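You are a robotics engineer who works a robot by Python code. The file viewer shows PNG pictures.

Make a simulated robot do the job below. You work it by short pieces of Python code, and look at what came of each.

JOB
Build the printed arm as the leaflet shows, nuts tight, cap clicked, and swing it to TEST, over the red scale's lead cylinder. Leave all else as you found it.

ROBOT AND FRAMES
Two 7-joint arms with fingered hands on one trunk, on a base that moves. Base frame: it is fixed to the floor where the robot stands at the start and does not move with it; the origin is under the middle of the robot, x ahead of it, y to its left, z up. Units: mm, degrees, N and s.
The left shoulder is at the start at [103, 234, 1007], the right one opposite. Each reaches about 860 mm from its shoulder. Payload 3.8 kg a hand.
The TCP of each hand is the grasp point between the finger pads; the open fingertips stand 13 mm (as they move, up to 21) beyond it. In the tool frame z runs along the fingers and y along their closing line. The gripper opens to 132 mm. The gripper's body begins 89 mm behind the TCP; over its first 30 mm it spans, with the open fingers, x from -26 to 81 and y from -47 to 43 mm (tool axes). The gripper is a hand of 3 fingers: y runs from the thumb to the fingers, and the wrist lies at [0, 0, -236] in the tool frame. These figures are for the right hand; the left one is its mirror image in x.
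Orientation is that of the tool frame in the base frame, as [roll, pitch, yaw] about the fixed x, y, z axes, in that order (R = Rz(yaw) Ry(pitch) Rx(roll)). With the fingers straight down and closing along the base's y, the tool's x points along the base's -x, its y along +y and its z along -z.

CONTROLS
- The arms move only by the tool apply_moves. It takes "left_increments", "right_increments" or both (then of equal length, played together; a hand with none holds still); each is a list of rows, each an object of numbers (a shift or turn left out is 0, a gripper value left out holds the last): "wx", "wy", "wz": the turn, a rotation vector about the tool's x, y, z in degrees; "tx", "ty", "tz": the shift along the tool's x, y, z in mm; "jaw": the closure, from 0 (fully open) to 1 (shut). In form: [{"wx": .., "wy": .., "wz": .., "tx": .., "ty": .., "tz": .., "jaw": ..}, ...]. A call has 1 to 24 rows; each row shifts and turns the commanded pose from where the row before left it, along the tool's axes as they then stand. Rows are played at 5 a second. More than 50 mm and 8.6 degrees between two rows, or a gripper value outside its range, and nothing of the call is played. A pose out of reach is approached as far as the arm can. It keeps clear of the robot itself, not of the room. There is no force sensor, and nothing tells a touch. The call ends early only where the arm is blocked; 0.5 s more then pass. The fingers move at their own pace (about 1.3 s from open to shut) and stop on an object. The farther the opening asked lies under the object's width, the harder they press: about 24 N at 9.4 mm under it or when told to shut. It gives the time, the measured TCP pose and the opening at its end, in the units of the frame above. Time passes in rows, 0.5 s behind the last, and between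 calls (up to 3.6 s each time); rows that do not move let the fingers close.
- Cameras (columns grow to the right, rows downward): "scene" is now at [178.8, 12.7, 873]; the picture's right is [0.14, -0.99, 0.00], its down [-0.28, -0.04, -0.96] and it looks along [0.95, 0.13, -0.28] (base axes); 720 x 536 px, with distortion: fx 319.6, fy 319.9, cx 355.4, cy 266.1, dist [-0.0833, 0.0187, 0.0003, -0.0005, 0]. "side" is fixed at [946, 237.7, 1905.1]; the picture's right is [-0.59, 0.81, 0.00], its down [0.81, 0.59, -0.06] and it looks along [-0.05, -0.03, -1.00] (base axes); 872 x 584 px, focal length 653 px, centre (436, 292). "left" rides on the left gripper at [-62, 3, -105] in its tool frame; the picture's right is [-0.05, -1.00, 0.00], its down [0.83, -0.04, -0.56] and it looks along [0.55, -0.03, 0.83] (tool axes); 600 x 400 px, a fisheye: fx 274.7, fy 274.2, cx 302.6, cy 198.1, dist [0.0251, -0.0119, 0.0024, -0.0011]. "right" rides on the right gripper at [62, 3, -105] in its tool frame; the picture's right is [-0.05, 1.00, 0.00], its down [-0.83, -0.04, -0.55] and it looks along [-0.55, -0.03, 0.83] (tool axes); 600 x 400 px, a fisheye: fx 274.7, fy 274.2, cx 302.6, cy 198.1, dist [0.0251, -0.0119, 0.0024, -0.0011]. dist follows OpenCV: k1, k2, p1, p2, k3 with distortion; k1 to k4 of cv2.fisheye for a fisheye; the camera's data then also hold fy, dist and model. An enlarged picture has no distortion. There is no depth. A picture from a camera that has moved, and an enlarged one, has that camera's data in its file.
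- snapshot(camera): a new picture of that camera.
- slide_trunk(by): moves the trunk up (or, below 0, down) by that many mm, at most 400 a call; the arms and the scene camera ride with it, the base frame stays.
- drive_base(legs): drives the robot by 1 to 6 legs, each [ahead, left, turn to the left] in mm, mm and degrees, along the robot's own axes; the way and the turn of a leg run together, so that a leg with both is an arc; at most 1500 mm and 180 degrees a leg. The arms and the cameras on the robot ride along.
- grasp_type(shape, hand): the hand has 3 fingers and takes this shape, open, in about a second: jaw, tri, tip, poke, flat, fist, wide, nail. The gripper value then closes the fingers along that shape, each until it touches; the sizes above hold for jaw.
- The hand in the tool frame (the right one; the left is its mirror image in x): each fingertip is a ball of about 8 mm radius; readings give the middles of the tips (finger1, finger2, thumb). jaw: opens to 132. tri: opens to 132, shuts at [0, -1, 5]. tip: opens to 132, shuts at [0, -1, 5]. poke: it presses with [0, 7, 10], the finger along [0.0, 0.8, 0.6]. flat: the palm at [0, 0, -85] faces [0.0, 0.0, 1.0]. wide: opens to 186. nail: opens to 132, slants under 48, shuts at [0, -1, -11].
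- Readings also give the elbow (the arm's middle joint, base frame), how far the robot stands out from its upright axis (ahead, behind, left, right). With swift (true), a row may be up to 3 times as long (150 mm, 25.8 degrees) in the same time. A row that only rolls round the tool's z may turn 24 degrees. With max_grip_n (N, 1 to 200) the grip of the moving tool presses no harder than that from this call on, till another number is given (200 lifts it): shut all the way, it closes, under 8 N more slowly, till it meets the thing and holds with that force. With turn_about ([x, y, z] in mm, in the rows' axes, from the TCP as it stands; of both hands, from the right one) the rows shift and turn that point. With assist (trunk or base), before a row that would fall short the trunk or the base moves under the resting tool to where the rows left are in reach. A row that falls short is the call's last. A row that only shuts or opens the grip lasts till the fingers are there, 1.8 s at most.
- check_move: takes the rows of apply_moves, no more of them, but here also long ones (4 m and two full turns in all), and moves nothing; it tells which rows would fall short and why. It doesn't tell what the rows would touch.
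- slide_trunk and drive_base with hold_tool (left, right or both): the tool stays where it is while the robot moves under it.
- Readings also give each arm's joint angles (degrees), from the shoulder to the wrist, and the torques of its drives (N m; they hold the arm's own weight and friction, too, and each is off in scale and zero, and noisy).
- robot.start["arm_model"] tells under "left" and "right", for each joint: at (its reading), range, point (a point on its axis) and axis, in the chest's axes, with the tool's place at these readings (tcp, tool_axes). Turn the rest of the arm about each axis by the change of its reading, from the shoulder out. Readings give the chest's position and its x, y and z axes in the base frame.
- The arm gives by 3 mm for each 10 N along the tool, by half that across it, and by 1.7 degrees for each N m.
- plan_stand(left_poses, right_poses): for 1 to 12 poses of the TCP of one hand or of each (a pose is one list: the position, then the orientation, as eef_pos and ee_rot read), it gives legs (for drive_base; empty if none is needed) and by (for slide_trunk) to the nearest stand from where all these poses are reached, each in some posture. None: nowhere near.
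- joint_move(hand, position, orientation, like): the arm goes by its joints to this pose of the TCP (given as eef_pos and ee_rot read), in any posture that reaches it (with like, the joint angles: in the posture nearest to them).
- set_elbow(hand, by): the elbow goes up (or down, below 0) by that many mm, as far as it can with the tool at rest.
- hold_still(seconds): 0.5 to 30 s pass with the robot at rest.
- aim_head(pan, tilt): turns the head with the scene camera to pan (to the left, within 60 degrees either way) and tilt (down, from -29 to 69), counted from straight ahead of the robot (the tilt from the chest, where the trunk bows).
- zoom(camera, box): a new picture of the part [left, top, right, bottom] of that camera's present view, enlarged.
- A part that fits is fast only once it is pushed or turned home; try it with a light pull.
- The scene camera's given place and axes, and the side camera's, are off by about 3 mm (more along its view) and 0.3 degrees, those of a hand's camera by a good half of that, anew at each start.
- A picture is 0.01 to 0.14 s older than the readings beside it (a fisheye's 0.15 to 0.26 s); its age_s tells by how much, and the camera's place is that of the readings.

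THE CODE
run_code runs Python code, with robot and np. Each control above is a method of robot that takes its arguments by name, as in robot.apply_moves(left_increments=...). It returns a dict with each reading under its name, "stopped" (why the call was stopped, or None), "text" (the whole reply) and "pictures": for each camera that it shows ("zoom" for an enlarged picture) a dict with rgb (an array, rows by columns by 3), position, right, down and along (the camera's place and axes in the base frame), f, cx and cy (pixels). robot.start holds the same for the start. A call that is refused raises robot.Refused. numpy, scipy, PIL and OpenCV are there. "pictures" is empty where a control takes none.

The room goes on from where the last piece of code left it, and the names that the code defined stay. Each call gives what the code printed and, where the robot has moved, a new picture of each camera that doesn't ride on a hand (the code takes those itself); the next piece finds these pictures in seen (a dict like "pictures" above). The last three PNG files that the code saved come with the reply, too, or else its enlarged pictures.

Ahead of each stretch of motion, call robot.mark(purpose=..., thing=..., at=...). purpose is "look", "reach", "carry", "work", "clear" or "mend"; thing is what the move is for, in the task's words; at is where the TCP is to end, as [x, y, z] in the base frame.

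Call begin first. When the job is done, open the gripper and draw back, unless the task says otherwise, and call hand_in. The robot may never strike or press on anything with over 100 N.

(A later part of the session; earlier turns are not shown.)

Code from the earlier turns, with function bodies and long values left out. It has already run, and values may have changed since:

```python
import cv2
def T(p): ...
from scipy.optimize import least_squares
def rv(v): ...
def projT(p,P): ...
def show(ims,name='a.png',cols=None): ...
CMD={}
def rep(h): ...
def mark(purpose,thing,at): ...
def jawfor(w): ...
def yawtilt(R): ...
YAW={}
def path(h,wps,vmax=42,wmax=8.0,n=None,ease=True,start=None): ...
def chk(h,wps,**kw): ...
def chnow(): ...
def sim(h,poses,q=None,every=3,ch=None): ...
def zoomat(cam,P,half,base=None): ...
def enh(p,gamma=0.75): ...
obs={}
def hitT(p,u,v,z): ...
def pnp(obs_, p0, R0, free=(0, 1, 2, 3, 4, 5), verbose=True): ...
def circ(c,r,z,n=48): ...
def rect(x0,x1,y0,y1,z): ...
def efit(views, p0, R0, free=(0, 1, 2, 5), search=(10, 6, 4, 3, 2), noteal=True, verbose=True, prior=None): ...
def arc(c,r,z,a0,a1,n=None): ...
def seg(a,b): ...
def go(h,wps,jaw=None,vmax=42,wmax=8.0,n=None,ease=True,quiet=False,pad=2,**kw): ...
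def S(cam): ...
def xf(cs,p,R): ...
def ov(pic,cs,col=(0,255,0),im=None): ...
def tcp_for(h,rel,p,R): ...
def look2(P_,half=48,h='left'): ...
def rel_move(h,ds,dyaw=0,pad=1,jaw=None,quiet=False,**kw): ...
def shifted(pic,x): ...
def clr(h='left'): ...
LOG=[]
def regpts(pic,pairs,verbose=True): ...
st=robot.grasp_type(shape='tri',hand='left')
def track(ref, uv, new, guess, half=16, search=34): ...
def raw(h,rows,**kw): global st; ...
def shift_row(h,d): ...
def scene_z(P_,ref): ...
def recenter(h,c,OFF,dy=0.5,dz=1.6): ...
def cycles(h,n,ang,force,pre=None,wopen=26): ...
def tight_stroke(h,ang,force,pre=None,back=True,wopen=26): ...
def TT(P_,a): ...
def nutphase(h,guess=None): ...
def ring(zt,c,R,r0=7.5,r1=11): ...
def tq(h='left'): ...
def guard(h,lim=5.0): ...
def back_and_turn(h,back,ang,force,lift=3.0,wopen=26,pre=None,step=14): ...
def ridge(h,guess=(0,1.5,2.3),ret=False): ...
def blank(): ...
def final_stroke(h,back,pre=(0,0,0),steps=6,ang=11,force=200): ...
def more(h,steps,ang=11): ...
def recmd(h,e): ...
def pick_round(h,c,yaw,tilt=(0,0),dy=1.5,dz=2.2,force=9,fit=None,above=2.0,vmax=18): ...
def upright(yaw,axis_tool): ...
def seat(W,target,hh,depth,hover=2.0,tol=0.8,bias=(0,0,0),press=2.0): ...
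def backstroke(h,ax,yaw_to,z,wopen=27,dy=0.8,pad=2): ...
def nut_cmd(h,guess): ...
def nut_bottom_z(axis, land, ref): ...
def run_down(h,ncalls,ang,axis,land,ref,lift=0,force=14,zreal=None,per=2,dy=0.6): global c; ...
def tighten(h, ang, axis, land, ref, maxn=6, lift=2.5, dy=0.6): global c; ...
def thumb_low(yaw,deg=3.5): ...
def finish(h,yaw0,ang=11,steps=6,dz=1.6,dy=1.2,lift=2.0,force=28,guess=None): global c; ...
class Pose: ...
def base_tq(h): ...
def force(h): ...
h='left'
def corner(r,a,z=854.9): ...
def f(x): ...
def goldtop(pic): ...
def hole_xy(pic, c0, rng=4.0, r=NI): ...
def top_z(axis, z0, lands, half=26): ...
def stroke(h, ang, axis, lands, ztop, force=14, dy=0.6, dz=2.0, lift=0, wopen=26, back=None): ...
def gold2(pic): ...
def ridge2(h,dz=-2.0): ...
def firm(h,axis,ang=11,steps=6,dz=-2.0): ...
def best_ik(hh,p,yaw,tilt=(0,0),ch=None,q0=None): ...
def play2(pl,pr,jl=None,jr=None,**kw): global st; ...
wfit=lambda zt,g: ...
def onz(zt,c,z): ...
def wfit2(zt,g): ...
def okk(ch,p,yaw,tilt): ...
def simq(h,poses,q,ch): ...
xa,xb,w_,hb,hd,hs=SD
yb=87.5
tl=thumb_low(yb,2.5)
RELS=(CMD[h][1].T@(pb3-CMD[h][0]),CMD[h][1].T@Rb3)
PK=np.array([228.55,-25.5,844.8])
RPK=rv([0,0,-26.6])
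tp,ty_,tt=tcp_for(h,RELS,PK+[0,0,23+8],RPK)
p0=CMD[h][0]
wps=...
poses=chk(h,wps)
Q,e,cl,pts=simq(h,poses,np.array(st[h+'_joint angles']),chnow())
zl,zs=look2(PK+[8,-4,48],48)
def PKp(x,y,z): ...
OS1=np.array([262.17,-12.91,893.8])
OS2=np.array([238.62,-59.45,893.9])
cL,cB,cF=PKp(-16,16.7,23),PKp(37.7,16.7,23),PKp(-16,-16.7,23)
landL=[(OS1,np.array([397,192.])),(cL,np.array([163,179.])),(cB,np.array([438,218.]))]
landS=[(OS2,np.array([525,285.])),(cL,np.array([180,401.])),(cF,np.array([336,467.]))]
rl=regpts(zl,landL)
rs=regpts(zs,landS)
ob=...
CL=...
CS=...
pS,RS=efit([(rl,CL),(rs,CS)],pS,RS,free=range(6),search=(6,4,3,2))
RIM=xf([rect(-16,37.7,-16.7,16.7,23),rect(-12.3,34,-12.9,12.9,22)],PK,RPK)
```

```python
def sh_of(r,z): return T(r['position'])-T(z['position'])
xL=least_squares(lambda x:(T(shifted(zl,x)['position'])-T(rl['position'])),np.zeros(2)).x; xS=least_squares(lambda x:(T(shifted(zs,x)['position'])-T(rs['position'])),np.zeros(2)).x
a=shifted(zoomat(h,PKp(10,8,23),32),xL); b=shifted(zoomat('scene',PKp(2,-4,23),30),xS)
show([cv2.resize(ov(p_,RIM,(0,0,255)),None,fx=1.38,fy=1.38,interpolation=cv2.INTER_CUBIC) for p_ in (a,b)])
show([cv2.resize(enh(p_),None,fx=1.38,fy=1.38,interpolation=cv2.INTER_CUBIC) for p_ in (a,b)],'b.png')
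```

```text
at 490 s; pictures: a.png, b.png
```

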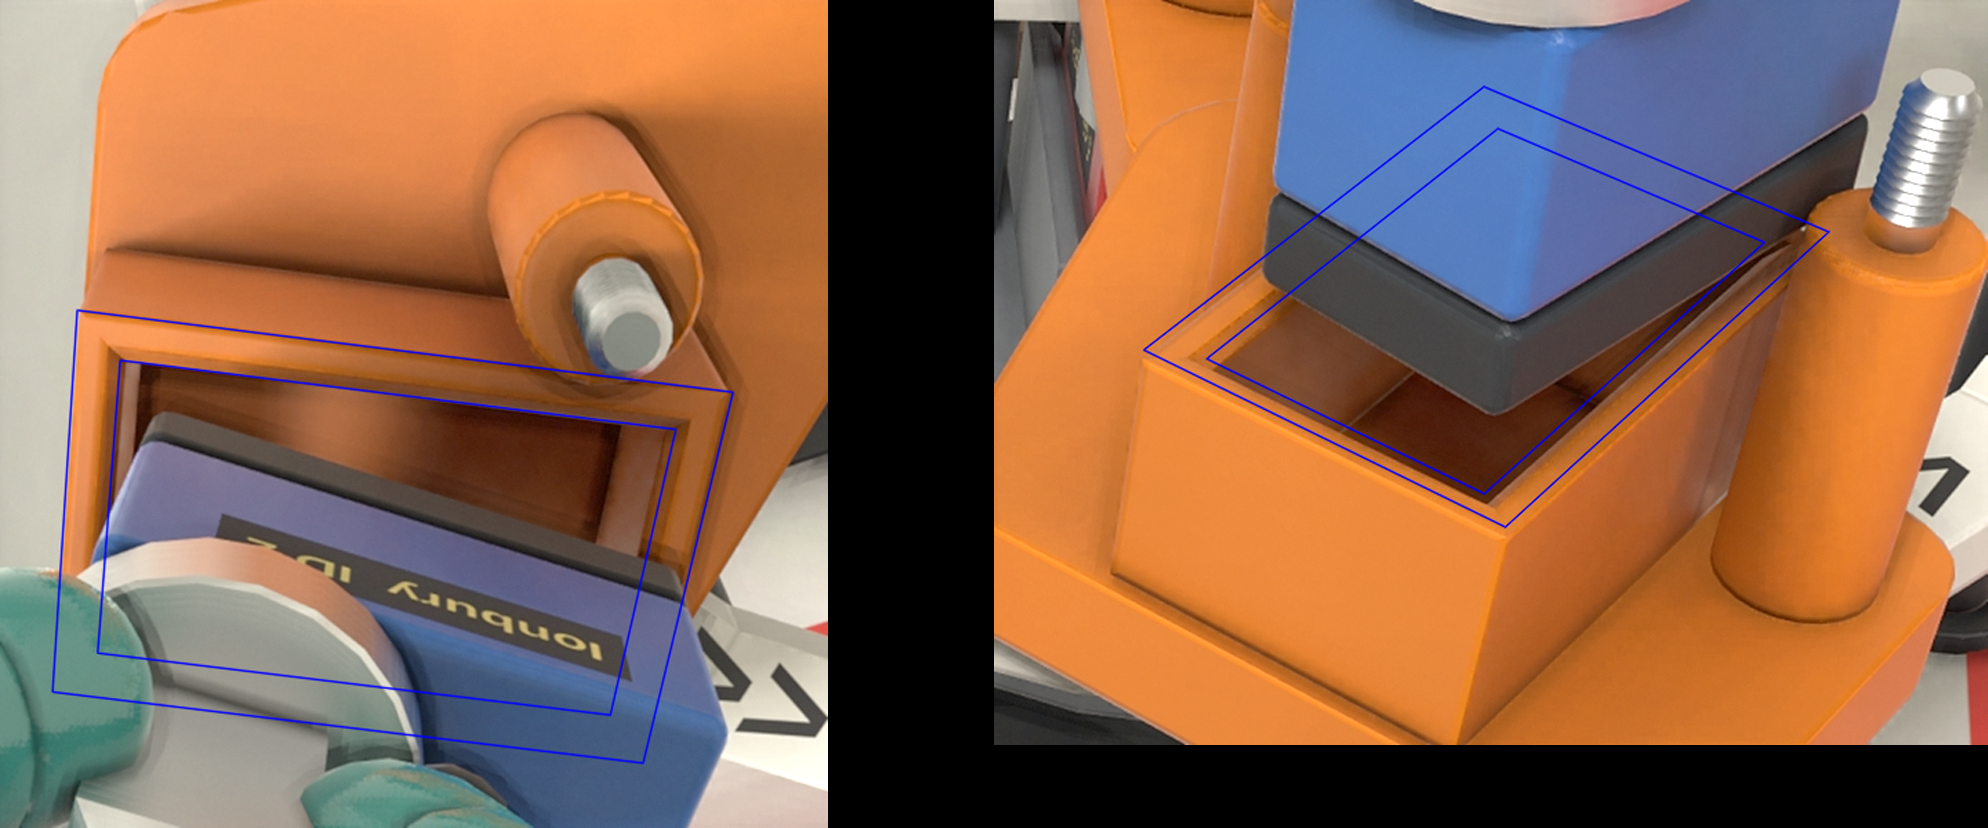

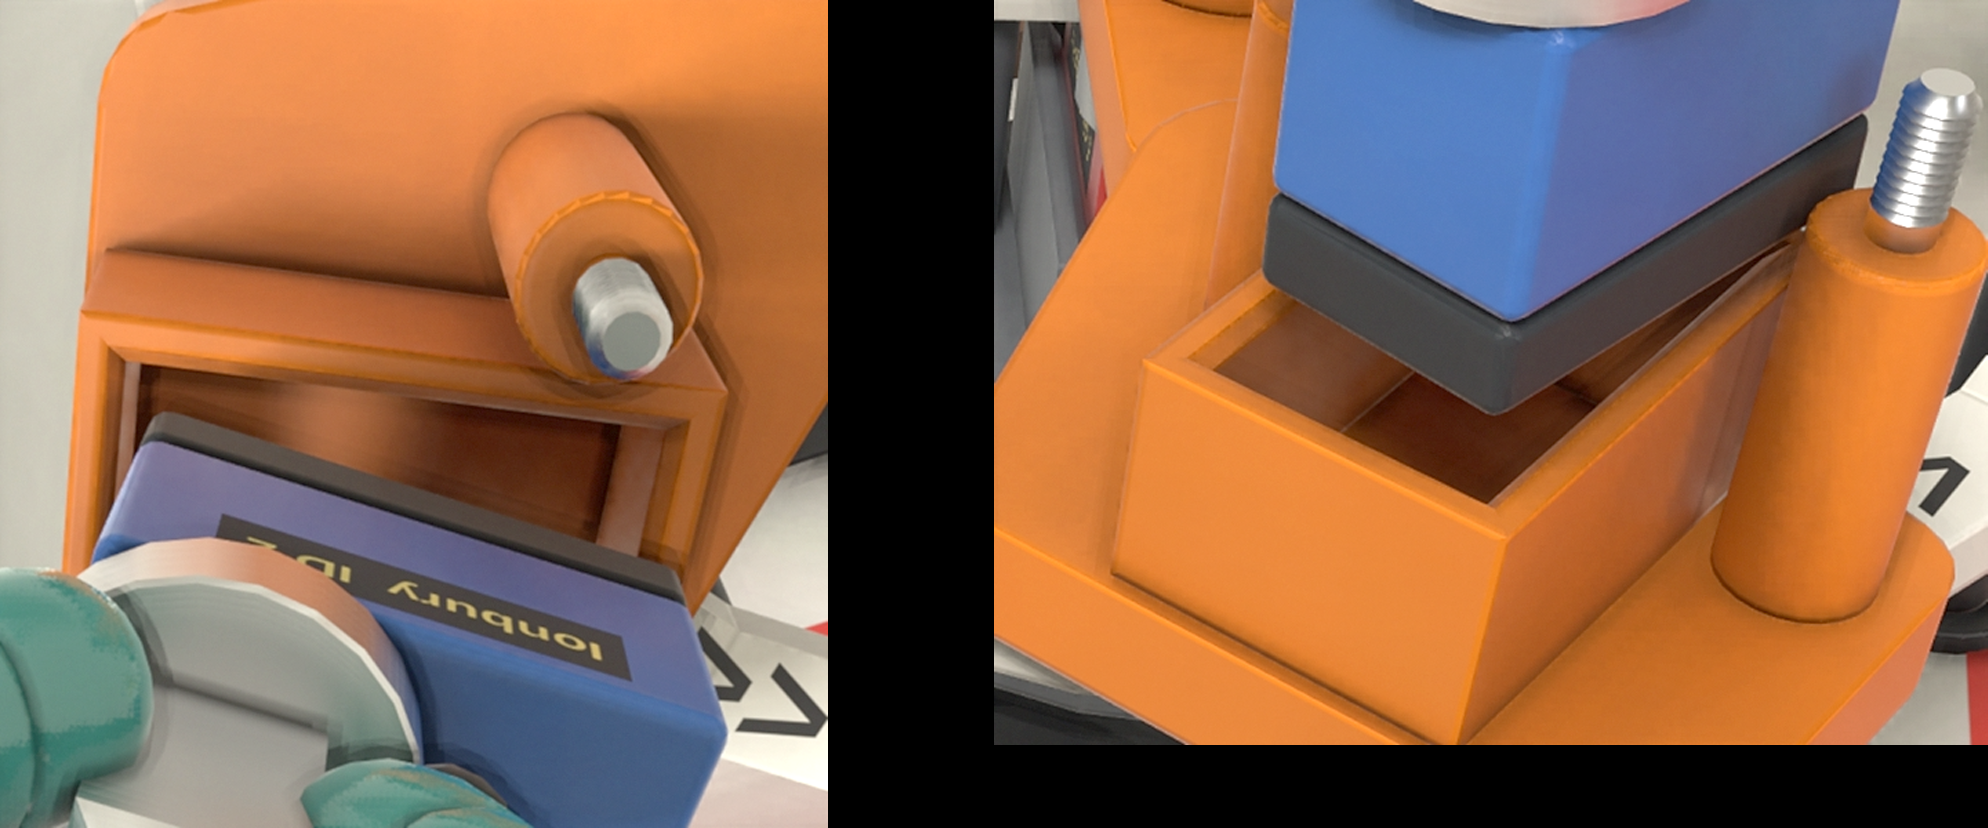

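```python
class EF:
    # held part followed by edge fits; views: dict(cam,c,half,pic,land,cs)
    def __init__(s,h,views,p,R,keep=None): s.h=h; s.v=views; s.p=np.array(p,float); s.R=R; s.cmd=CMD[h]; s.keep=keep; s.solve()
    def curves(s,v):
        if s.keep is None: return v['cs']
        out=[]
        for c in v['cs']:
            c=np.asarray(c,float)
            if len(c)==2: c=c[0]+(c[1]-c[0])*np.linspace(0,1,12)[:,None]
            k=s.keep(c@s.R.T+s.p)
            if k.sum()>=3: out.append(c[k] if len(c)!=12 else c[k][[0,-1]])
        return out
    def solve(s,search=(6,4,3,2)):
        for v in s.v: v['reg']=regpts(v['pic'],v['land'],verbose=False) if v['land'] else v['pic']
        s.p,s.R=efit([(v['reg'],s.curves(v)) for v in s.v],s.p,s.R,free=range(6),search=search,prior=[0,0,0,.5,.5,.5]); return s.p,s.R
    def update(s,search=(12,8,5,3,2)):
        p0,R0=s.cmd; p1,R1=CMD[s.h]; D=R1@R0.T; s.p=p1+D@(s.p-p0); s.R=D@s.R; s.cmd=CMD[s.h]; sc=[]
        for v in s.v:
            new=zoomat(v['cam'],v['c'],v['half']); L=[]
            for P_,uv in v['land']:
                u,c=track(v['pic'],uv,new,projT(new,P_)[0],14,30); sc.append(round(c,2))
                if c>0.75: L.append((P_,u))
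            v['pic']=new; v['land']=L
        print('  land',sc); return s.solve(search)
    move_to=Pose.move_to
    def view(s,extra=(),name='a.png',f=1.3):
        ims=[]
        for v in s.v:
            im=ov(v['reg'],extra,(0,0,255),ov(v['reg'],xf(s.curves(v),s.p,s.R)))
            for _,u in v['land']: cv2.drawMarker(im,(int(round(u[0])),int(round(u[1]))),(255,0,0),cv2.MARKER_CROSS,7,1)
            ims.append(cv2.resize(im,None,fx=f,fy=f,interpolation=cv2.INTER_CUBIC))
        show(ims,name)
# landmarks re-anchored on the rim
ZR=22.0
rl=regpts(zl,[(PKp(-16,16.7,ZR),np.array([163,179.])),(PKp(37.7,16.7,ZR),np.array([438,218.]))]); rs=regpts(zs,[(PKp(-16,16.7,ZR),np.array([180,401.])),(PKp(-16,-16.7,ZR),np.array([336,467.]))])
landL=[(hitT(rl,397,192,893.5),np.array([397,192.])),(hitT(rl,163,179,866.8),np.array([163,179.])),(hitT(rl,178,66,845),np.array([178,66.]))]
landS=[(hitT(rs,525,285,893.5),np.array([525,285.])),(hitT(rs,108,176,843.7),np.array([108,176.])),(hitT(rs,336,467,866.8),np.array([336,467.]))]
E=EF(h,[dict(cam=h,c=PK+[8,-4,48],half=48,pic=zl,land=landL,cs=CL),dict(cam='scene',c=PK+[8,-4,48],half=48,pic=zs,land=landS,cs=CS)],pS,RS,keep=lambda P:P[:,2]>867.5)
base_tq(h); E.move_to(PK+[0,0,ZR+4.5],RPK,n=3,pad=3); E.update(); print(E.p-PK)
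RIM=xf([rect(-16,37.7,-16.7,16.7,ZR),rect(-12.3,34,-12.9,12.9,ZR-1.5)],PK,RPK); E.view(RIM)
```

```text
reg [ 1.61 -1.11] [-1.8  2.1  1.8 -2.1]
reg [0.37 2.86] [ 0.  -5.3 -0.   4.9]
fit [227.77 -28.31 873.16] yaw -36.06 tilt [-3.08 -1.65] n 440 / 478 med 0.38
  land [0.97, 0.97, 0.98, 0.97, 0.99, 0.98]
fit [229.24 -25.02 869.77] yaw -27.30 tilt [0.17 0.32] n 426 / 478 med 0.32
[ 0.69  0.48 24.97]
at 492 s; pictures: scene, side, a.png
```

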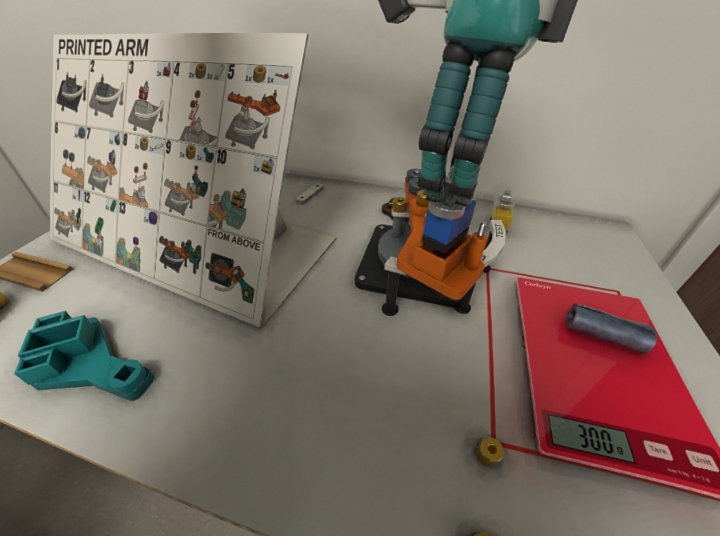

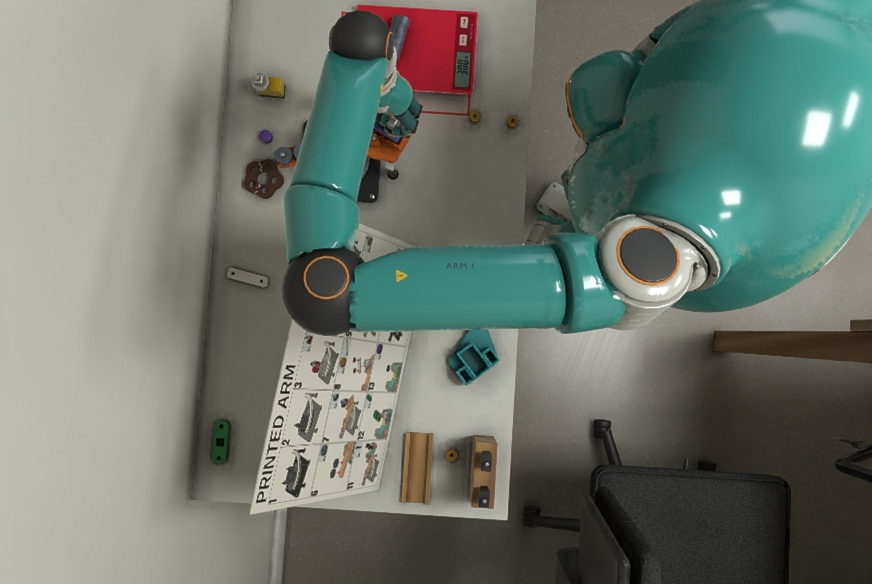

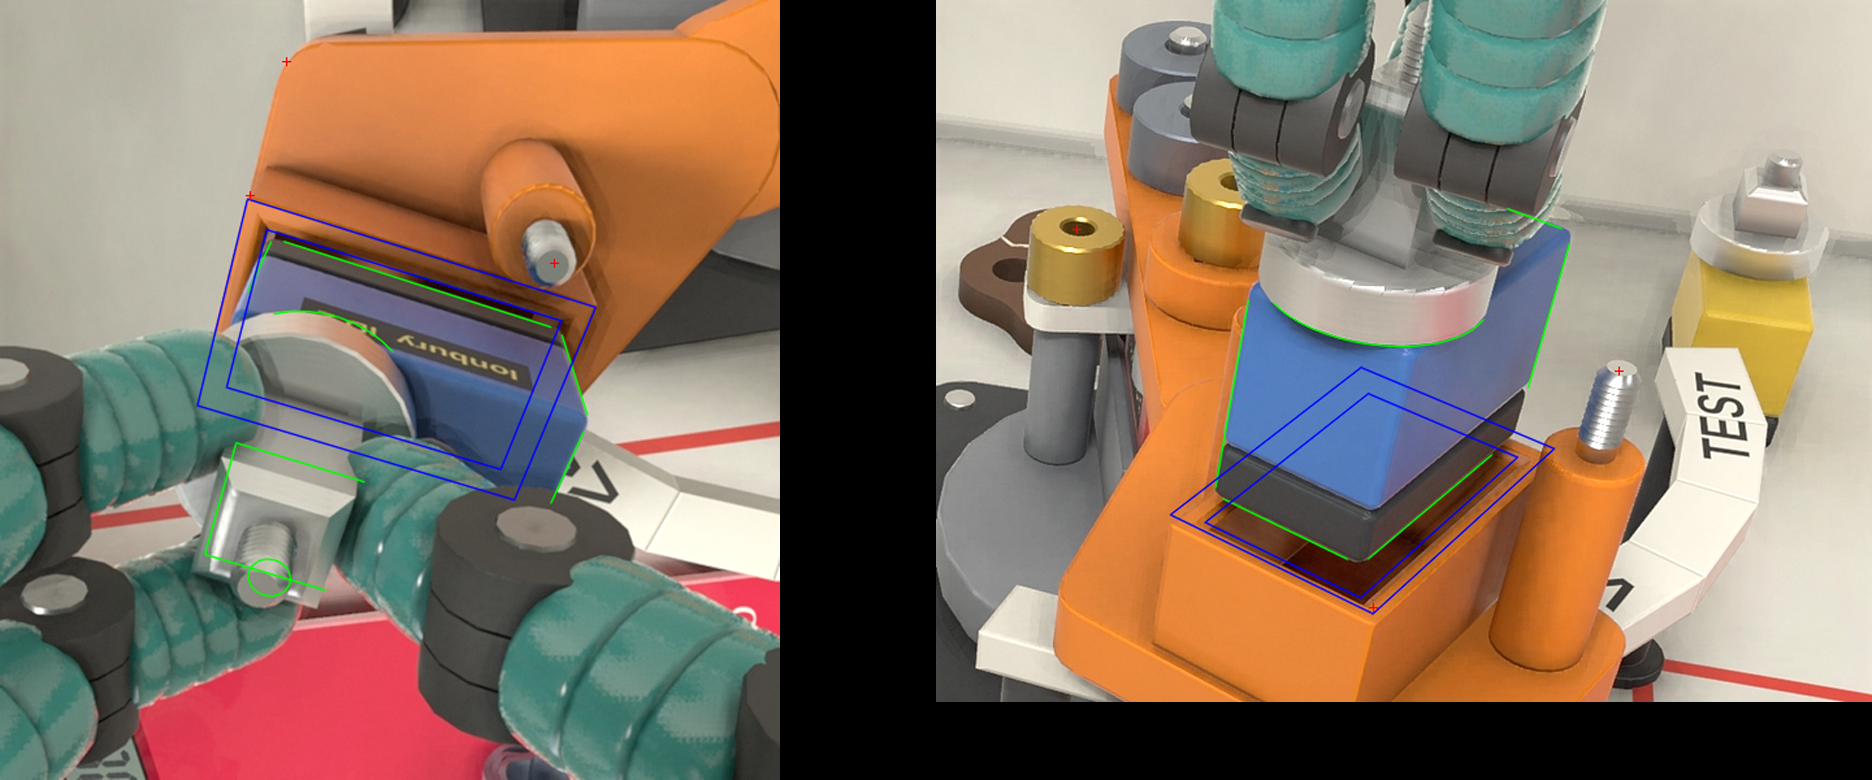

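```python
a2=regpts(a,[(PKp(-16,16.7,ZR),np.array([81,313])/1.38),(PKp(37.7,16.7,ZR),np.array([727,393])/1.38)]); b2=regpts(b,[(PKp(-16,16.7,ZR),np.array([109.4,260.9])),(PKp(-16,-16.7,ZR),np.array([371.7,389.1]))])
print('os1',hitT(a2,634/1.38,340/1.38,893.5),'os2',hitT(b2,689.9,59.4,893.5))
def withpos(z,ref):
    x=least_squares(lambda x:(T(shifted(z,x)['position'])-T(ref['position'])),np.zeros(2)).x; return shifted(z,x)
rl,rs=withpos(zl,a2),withpos(zs,b2)
for v,r_,L0 in zip(E.v,(rl,rs),(landL,landS)):
    v['land']=[(hitT(r_,*u0,P0[2]),u1) for (P0,u0),(P1_,u1) in zip(L0,v['land'])]
E.p=E.p+[0,0,1.2]; E.solve((14,10,6,4,3,2)); print(E.p-PK); E.view(RIM)
```

```text
reg [ 0.01 -0.46] [-2.3 -0.5  2.4  0.5]
reg [-0.32 -0.06] [ 0.4 -0.1 -0.4  0.1]
os1 [262.16 -12.98 893.5 ] os2 [238.16 -59.6  893.5 ]
fit [229.25 -24.49 871.34] yaw -26.34 tilt [0.21 0.26] n 406 / 478 med 0.28
[ 0.7   1.01 26.54]
at 492 s; pictures: a.png
```

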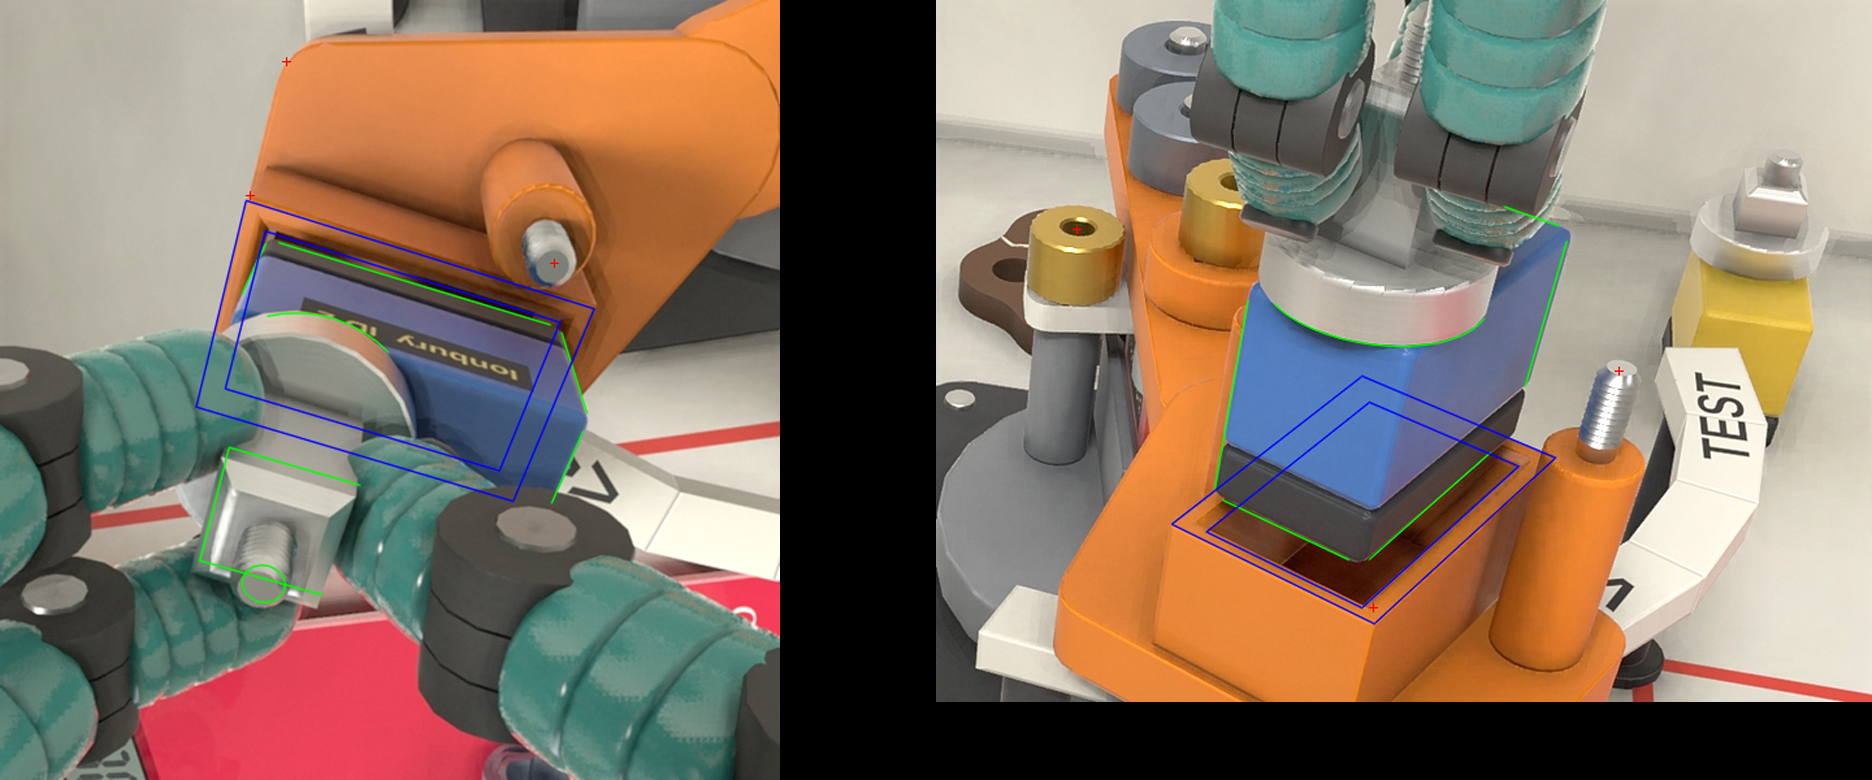

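```python
E.move_to(PK+[0,0,ZR-5],RPK,n=4,gain=0.8,pad=3); print(force(h).round(1)); tq(h); E.update(); print(E.p-PK); E.view(RIM)
```

```text
[-0.6  0.8  1.4]
  torques [9.74, 3.64, 7.88, 0.04, 0.03, 0.18, 0.0] lag 0.2 err [-0.1  0.   0.8] [[-12.2, 12.7, 5.1], [11.8, 7.5, 4.8], [0.0, -8.7, 4.6]]
  land [0.93, 0.99, 1.0, 0.97, 0.97, 0.93]
fit [228.24 -25.18 863.16] yaw -27.85 tilt [0.64 0.26] n 283 / 313 med 0.21
[-0.31  0.32 18.36]
at 493 s; pictures: scene, side, a.png
```

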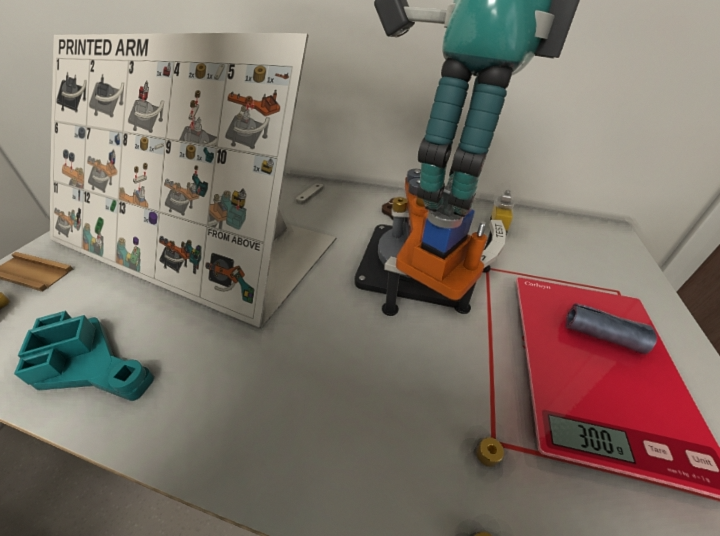

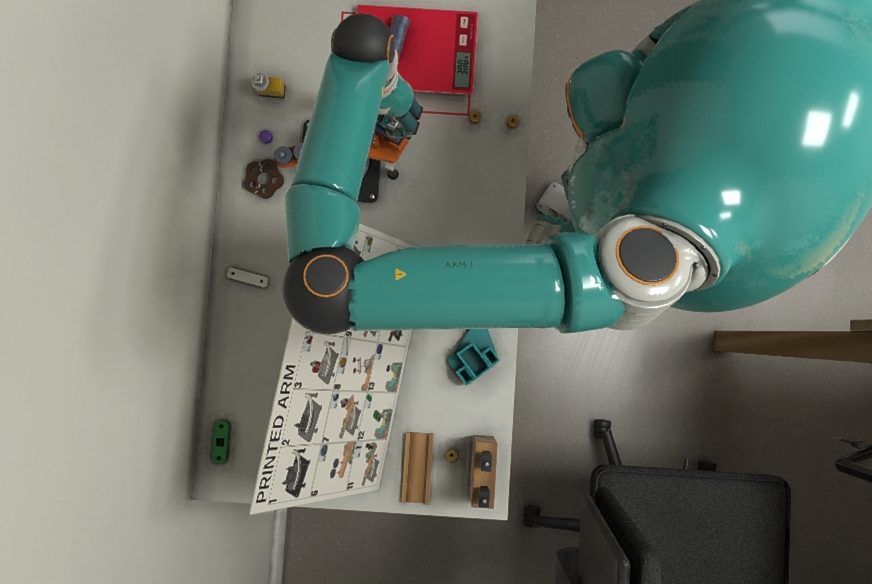

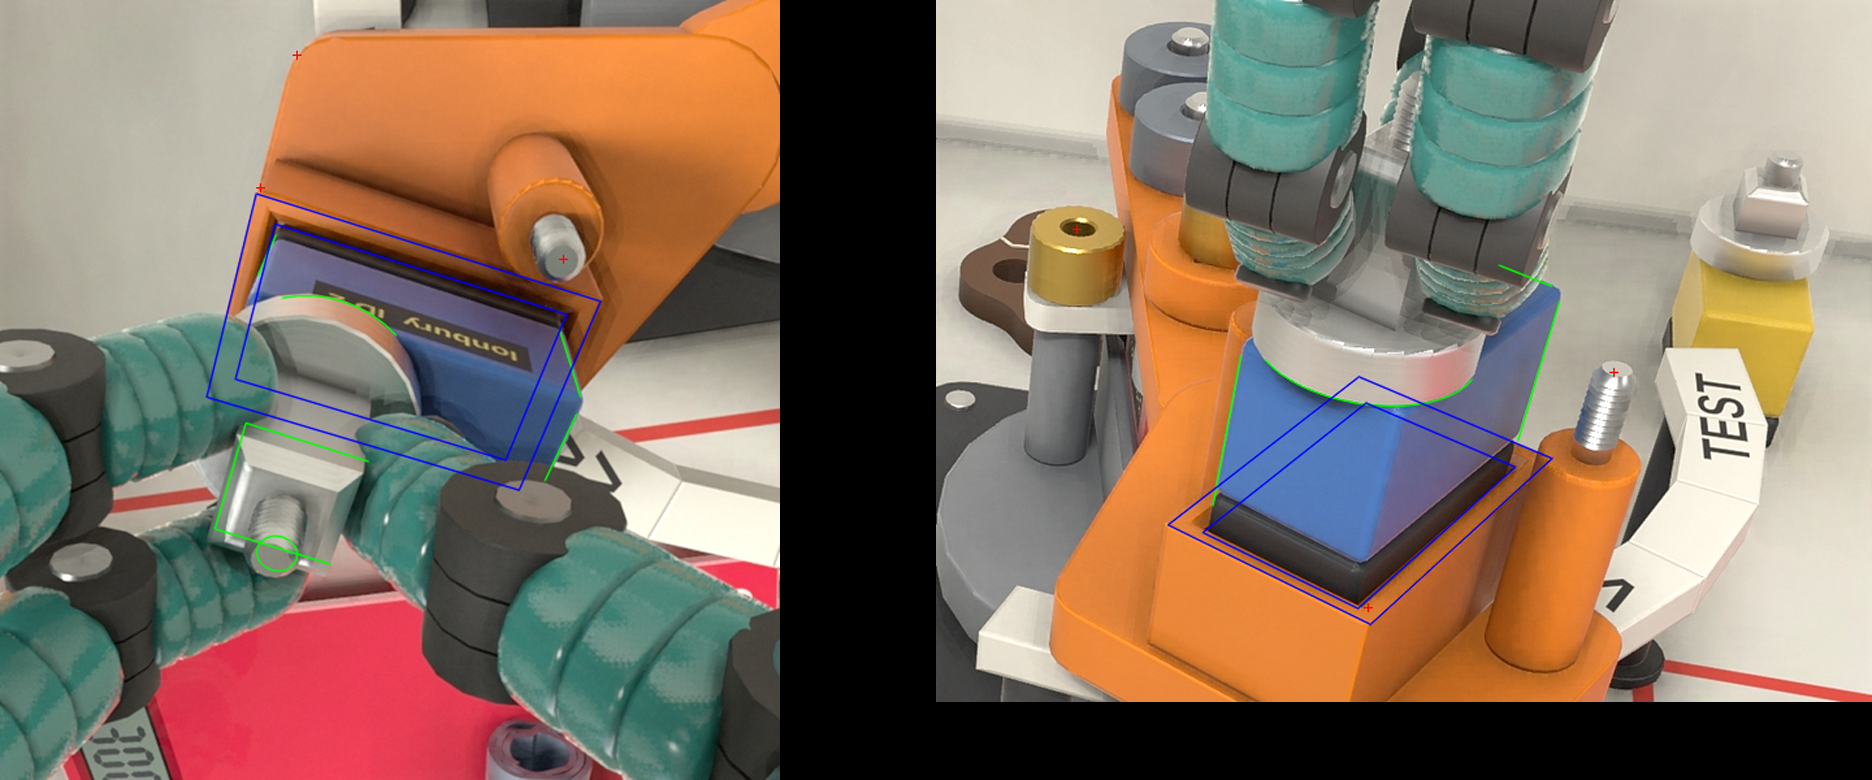

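```python
rel_move(h,[(0,0,-3.2)]*4,pad=2,quiet=True); F=force(h); print(F.round(1)); tq(h); E.update(); print(E.p-PK)
if abs(F[2])<5 and E.p[2]-PK[2]<8:
    dz=-(E.p[2]-PK[2])-1.5; rel_move(h,[(0,0,dz/3)]*3,pad=3,quiet=True); print(force(h).round(1)); tq(h); E.update(); print(E.p-PK)
E.view(RIM)
```

```text
[-1.1  0.7  2.3]
  torques [10.29, 3.33, 7.84, 0.34, 0.08, 0.17, 0.04] lag 0.2 err [ 0.2 -0.4 -0.3] [[-12.2, 12.7, 5.1], [12.4, 8.9, 4.5], [0.0, -8.7, 4.6]]
  land [0.86, 0.99, 1.0, 0.95, 0.98, 0.86]
fit [229.5  -25.31 850.24] yaw -28.08 tilt [ 0.96 -1.43] n 217 / 253 med 0.37
[0.95 0.19 5.44]
[-1.1 -0.1 -1.9]
  torques [9.0, 2.72, 6.69, 0.28, 0.02, -0.08, -0.02] lag 0.2 err [-0.4 -0.   1.9] [[-12.2, 12.7, 5.1], [12.4, 8.9, 4.5], [0.4, -8.3, 3.0]]
  land [0.98, 0.99, 1.0, 0.98, 0.98, 0.99]
fit [229.89 -23.15 845.02] yaw -30.00 tilt [ 2.41 -2.32] n 172 / 210 med 0.46
[1.34 2.35 0.22]
at 496 s; pictures: scene, side, a.png
```

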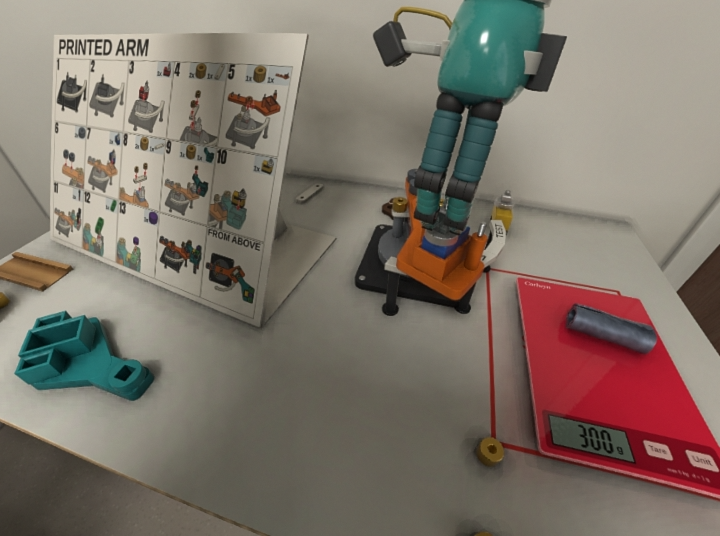

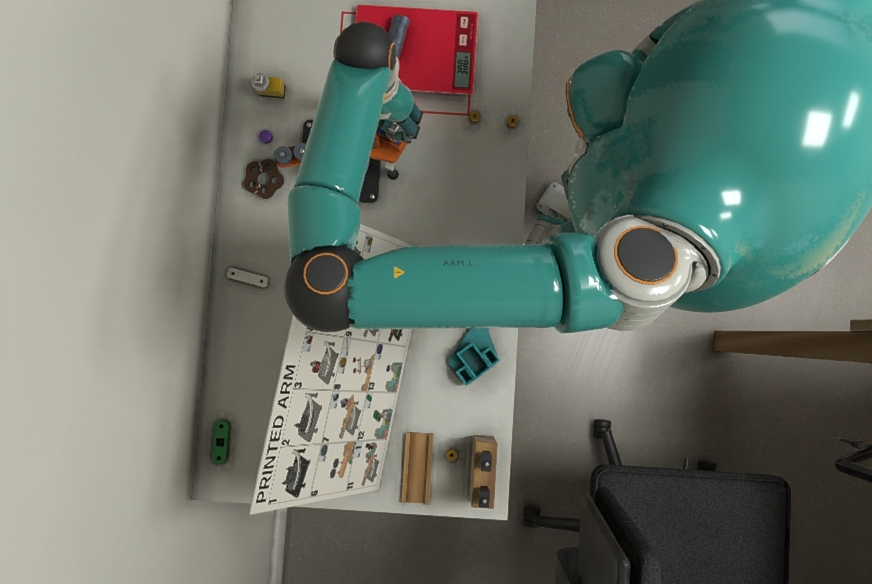

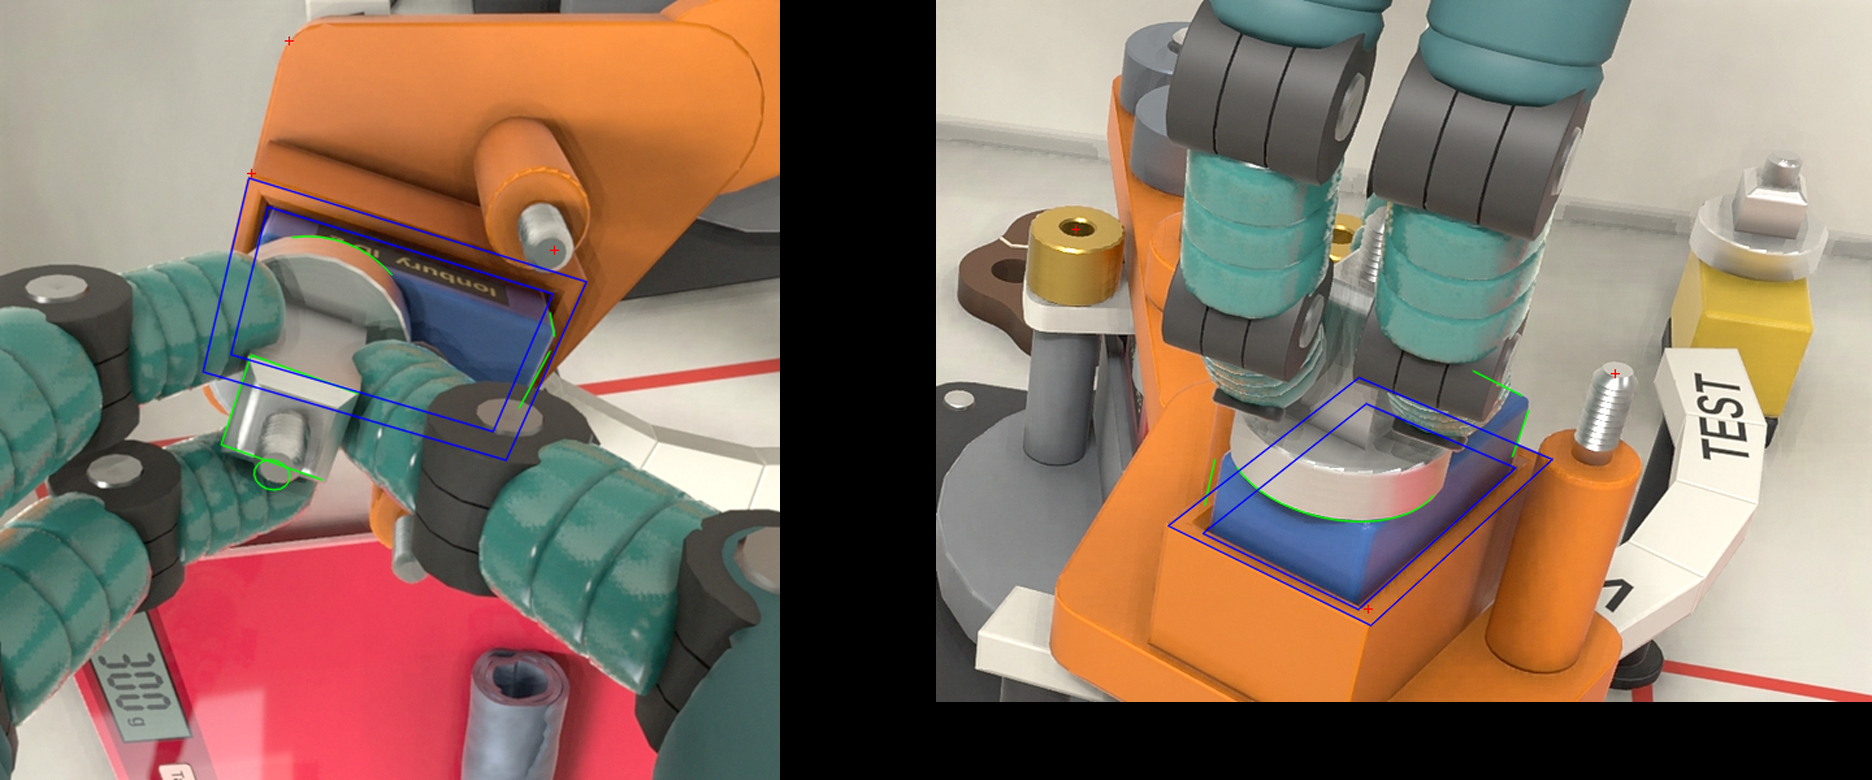

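```python
mark('work','blue servo pressed home',CMD[h][0]-[0,0,2.5]); rel_move(h,[(0,0,-1.3)]*2,pad=2,quiet=True); print(force(h).round(1)); tq(h); E.update(); print(E.p-PK)
for L in LOG:
    if L['c1'][2]<800 and L['c1'][0]>440 and 120<L['c1'][1]<200: 
        y_,t_=yawtilt(L['poses'][-1][1]); print(L['t'],L['c1'].round(1),L['m1'].round(1),round(y_,1),t_.round(1),L['q1'])
ch=chnow()
for tl_ in [(0,0),(0,2),(-3,0),(-4,1),(3,0),(0,4)]:
    e,cl,qq,pts=okk(ch,(458.6,218.3,758),-11.6,tl_); print(tl_,e,cl.round(0),qq.round(0),pts[3].round(0))
blank()
```

```text
[-1.3 -0.3 -6.3]
  torques [7.86, 2.15, 4.85, 0.45, -0.04, -0.22, 0.0] lag 0.3 err [ 0.  -0.1  4.2] [[-12.5, 13.7, 5.0], [12.4, 8.9, 4.5], [0.4, -8.3, 3.0]]
  land [0.99, 1.0, 0.99, 0.99, 0.99, 1.0]
fit [229.92 -23.31 844.97] yaw -30.02 tilt [ 2.22 -2.33] n 171 / 206 med 0.51
[1.37 2.19 0.17]
44.4 [461.  162.3 757.5] [460.2 158.6 758. ] -18.0 [0. 0.] [73.4, 55.3, -88.7, 72.7, -89.1, 61.7, -45.7]
45.5 [461.  162.3 781.5] [458.7 161.  781.2] -18.0 [0. 0.] [75.1, 57.8, -88.1, 76.0, -88.7, 63.7, -44.6]
(0, 0) 0.0 65.0 [  90.   62. -134.   63.  -44.   42.  -79.] [ 252.  283. 1201.]
(0, 2) 0.0 67.0 [  89.   60. -133.   60.  -41.   45.  -81.] [ 253.  279. 1194.]
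(-3, 0) 0.0 63.0 [  88.   63. -132.   63.  -41.   42.  -83.] [ 249.  293. 1199.]
(-4, 1) 0.0 63.0 [  87.   63. -131.   61.  -39.   43.  -85.] [ 249.  293. 1195.]
(3, 0) 0.0 67.0 [  91.   60. -136.   63.  -46.   43.  -75.] [ 254.  273. 1202.]
(0, 4) 0.0 68.0 [  87.   59. -133.   56.  -39.   49.  -84.] [ 254.  274. 1187.]
at 497 s; pictures: scene, side, a.png
```

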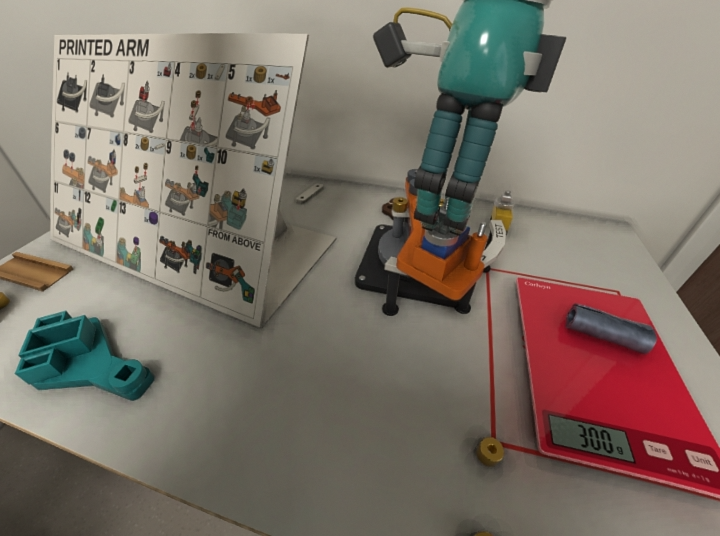

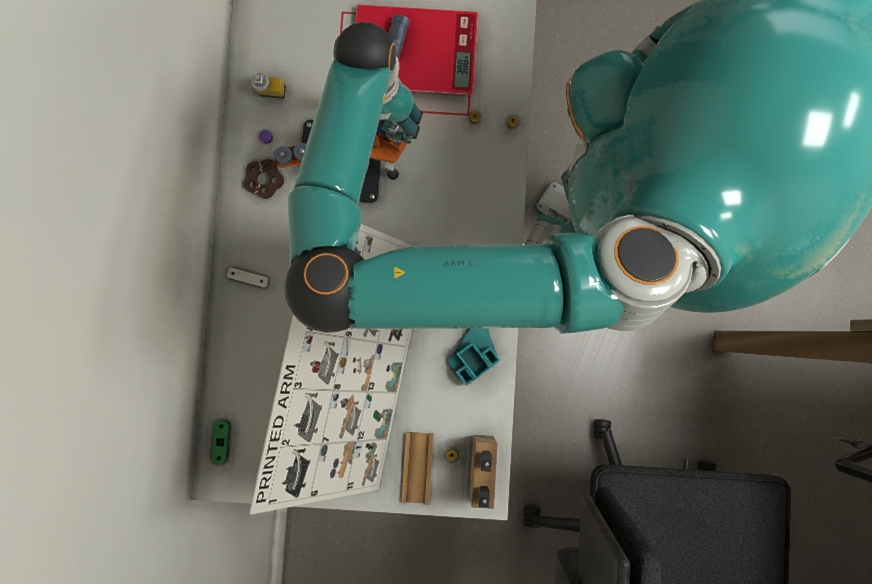

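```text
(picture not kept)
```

```python
p0=CMD[h][0]; mark('clear','blue servo',p0+[0,0,62])
raw(h,[dict(jaw=jawfor(30),tz=-2.5)]); go(h,[(p0+[0,0,35],YAW[h],(0,0)),(p0+[12,0,62],YAW[h]-6,(0,0))],pad=0,quiet=True)
ST2=np.array([458.6,218.3,758]); mark('reach','second strap',ST2)
st=robot.grasp_type(shape='nail',hand='left'); rep(h)
obs['blue_in']=dict(L=zoomat(h,PK+[8,-4,48],55),S=zoomat('scene',PK+[8,-4,40],48))
show([enh(obs['blue_in']['L']),enh(obs['blue_in']['S'])])
wps=[((340,5,965),40,(0,0)),((435,110,935),5,(0,0)),((457,205,860),-10,(0,0)),(ST2+[0,0,60],-11.6,(0,0))]
poses,_=path(h,wps+[(ST2,-11.6,(0,0))]); sim(h,poses,every=2);
```

```text
left p [242.9 -25.9 959.8] yaw 69.9 zax [ 0.  0. -1.] err [-0.2  1.4 -1.2] [ 0.1 -0.3  0. ] w 124.1 t 500.6 stopped None
   q [96.2, 63.0, -84.9, 114.3, -83.5, 78.3, 77.1] elb [ 251.  267. 1251.] tips [[-12.2, 72.4, 5.4], [12.1, 72.9, 4.4], [-0.1, -74.2, 4.0]]
0 [258. -26. 962.] [ 96.  63. -84. 111. -83.  79.  70.] 0.0 elb [ 249.  268. 1253.] clr 207.0
2 [309. -10. 965.] [ 94.  65. -84. 103. -82.  80.  44.] 0.0 elb [ 247.  279. 1249.] clr 197.0
4 [356.  15. 964.] [ 93.  66. -83.  95. -81.  81.  18.] 0.0 elb [ 245.  289. 1244.] clr 189.0
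6 [401.  57. 954.] [ 90.  69. -83.  87. -81.  80.  -8.] 0.0 elb [ 242.  306. 1235.] clr 180.0
8 [437. 117. 932.] [ 85.  72. -83.  81. -81.  78. -34.] 0.0 elb [ 235.  329. 1224.] clr 166.0
10 [453. 183. 888.] [ 78.  76. -83.  77. -81.  73. -54.] 0.0 elb [ 224.  356. 1208.] clr 133.0
12 [459. 218. 817.] [ 70.  73. -84.  70. -81.  65. -65.] 0.0 elb [ 223.  358. 1174.] clr 80.0
14 [459. 218. 758.] [ 66.  67. -85.  63. -81.  60. -67.] 0.0 elb [ 228.  341. 1139.] clr 37.0
at 501 s; pictures: scene, side, a.png
```

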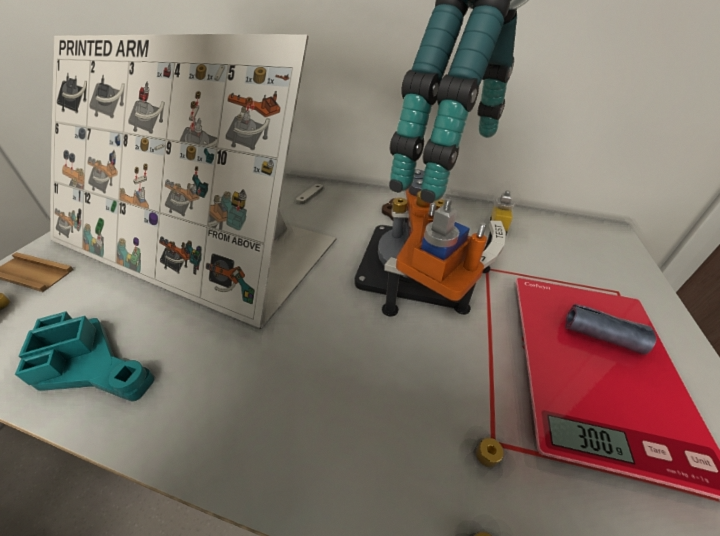

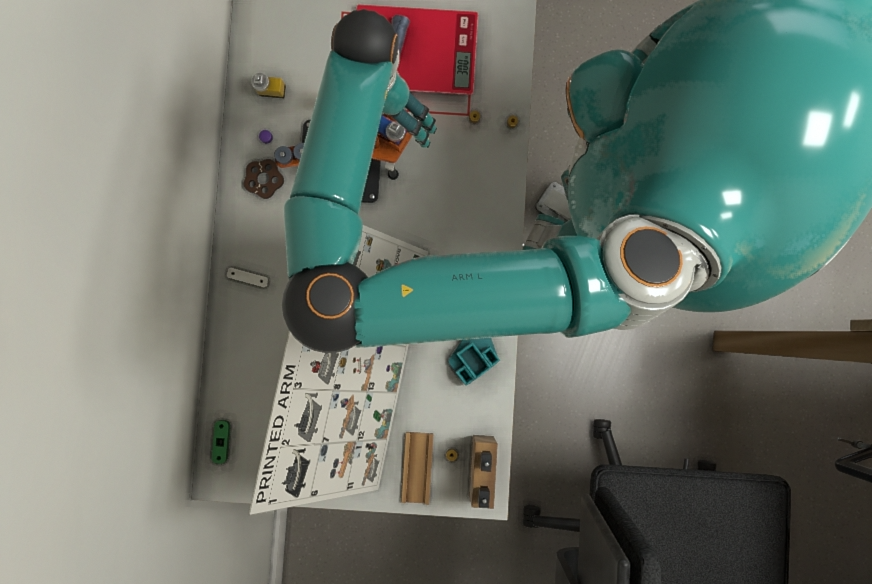

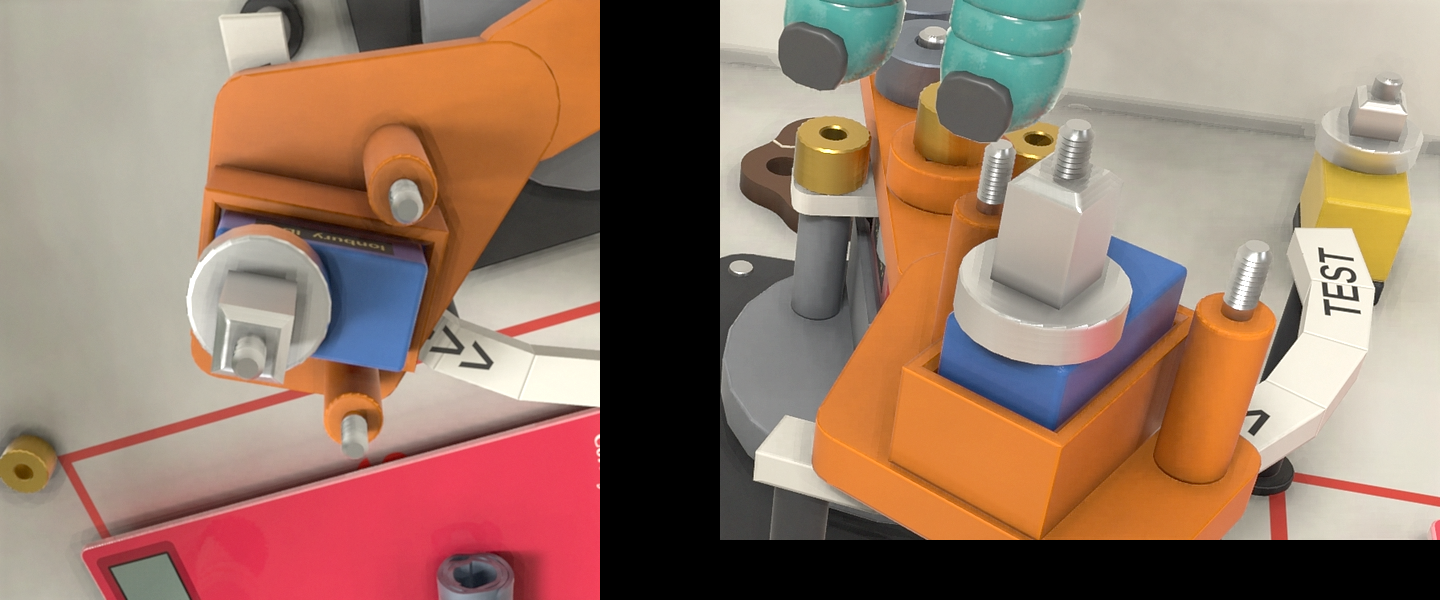

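```python
wps=[((340,5,965),40,(0,0)),((435,110,935),5,(0,0)),((456,208,865),-10,(0,0)),(ST2+[0,0,72],-11.6,(0,0))]
go(h,wps,jaw=[None,jawfor(30)],pad=2); print(clr(h))
st=robot.set_elbow(hand='left',by=60); rep(h); print(clr(h), st['text'].split('head pan')[1])
poses,_=path(h,[(ST2,-11.6,(0,0))],vmax=20); sim(h,poses,every=2)
zl=zoomat(h,(478,214,767),50); show([enh(zl),enh(S(h))])
```

```text
left p [460.3 216.7 830. ] yaw -11.5 zax [-0. -0. -1.] err [ 1.7 -1.6  0. ] [-0.1  0.   0.1] w 30.9 t 503.8 stopped None
   q [70.3, 73.8, -82.5, 70.6, -81.2, 66.8, -64.4] elb [ 224.  362. 1178.] tips [[-11.6, 22.9, -11.2], [11.6, 22.7, -10.9], [0.1, -23.7, -12.2]]
87.7343005984646
left p [460.5 216.5 829.1] yaw -11.5 zax [-0. -0. -1.] err [ 1.9 -1.8 -0.9] [-0.1  0.   0.1] w 30.9 t 505.5 stopped None
   q [94.4, 70.2, -125.1, 70.6, -56.5, 51.1, -71.1] elb [ 237.  317. 1238.] tips [[-11.6, 22.9, -11.2], [11.6, 22.7, -10.9], [0.1, -23.7, -12.2]]
107.98266152934926 , tilt: [42.7, 40.4]
0 [459. 218. 820.] [  93.   70. -125.   70.  -57.   50.  -71.] 0.0 elb [ 239.  318. 1234.] clr 101.0
2 [459. 218. 784.] [  88.   67. -124.   67.  -55.   47.  -73.] 0.0 elb [ 245.  308. 1209.] clr 77.0
4 [459. 218. 758.] [  85.   64. -123.   63.  -54.   46.  -74.] 0.0 elb [ 247.  301. 1189.] clr 60.0
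at 505 s; pictures: scene, side, a.png
```

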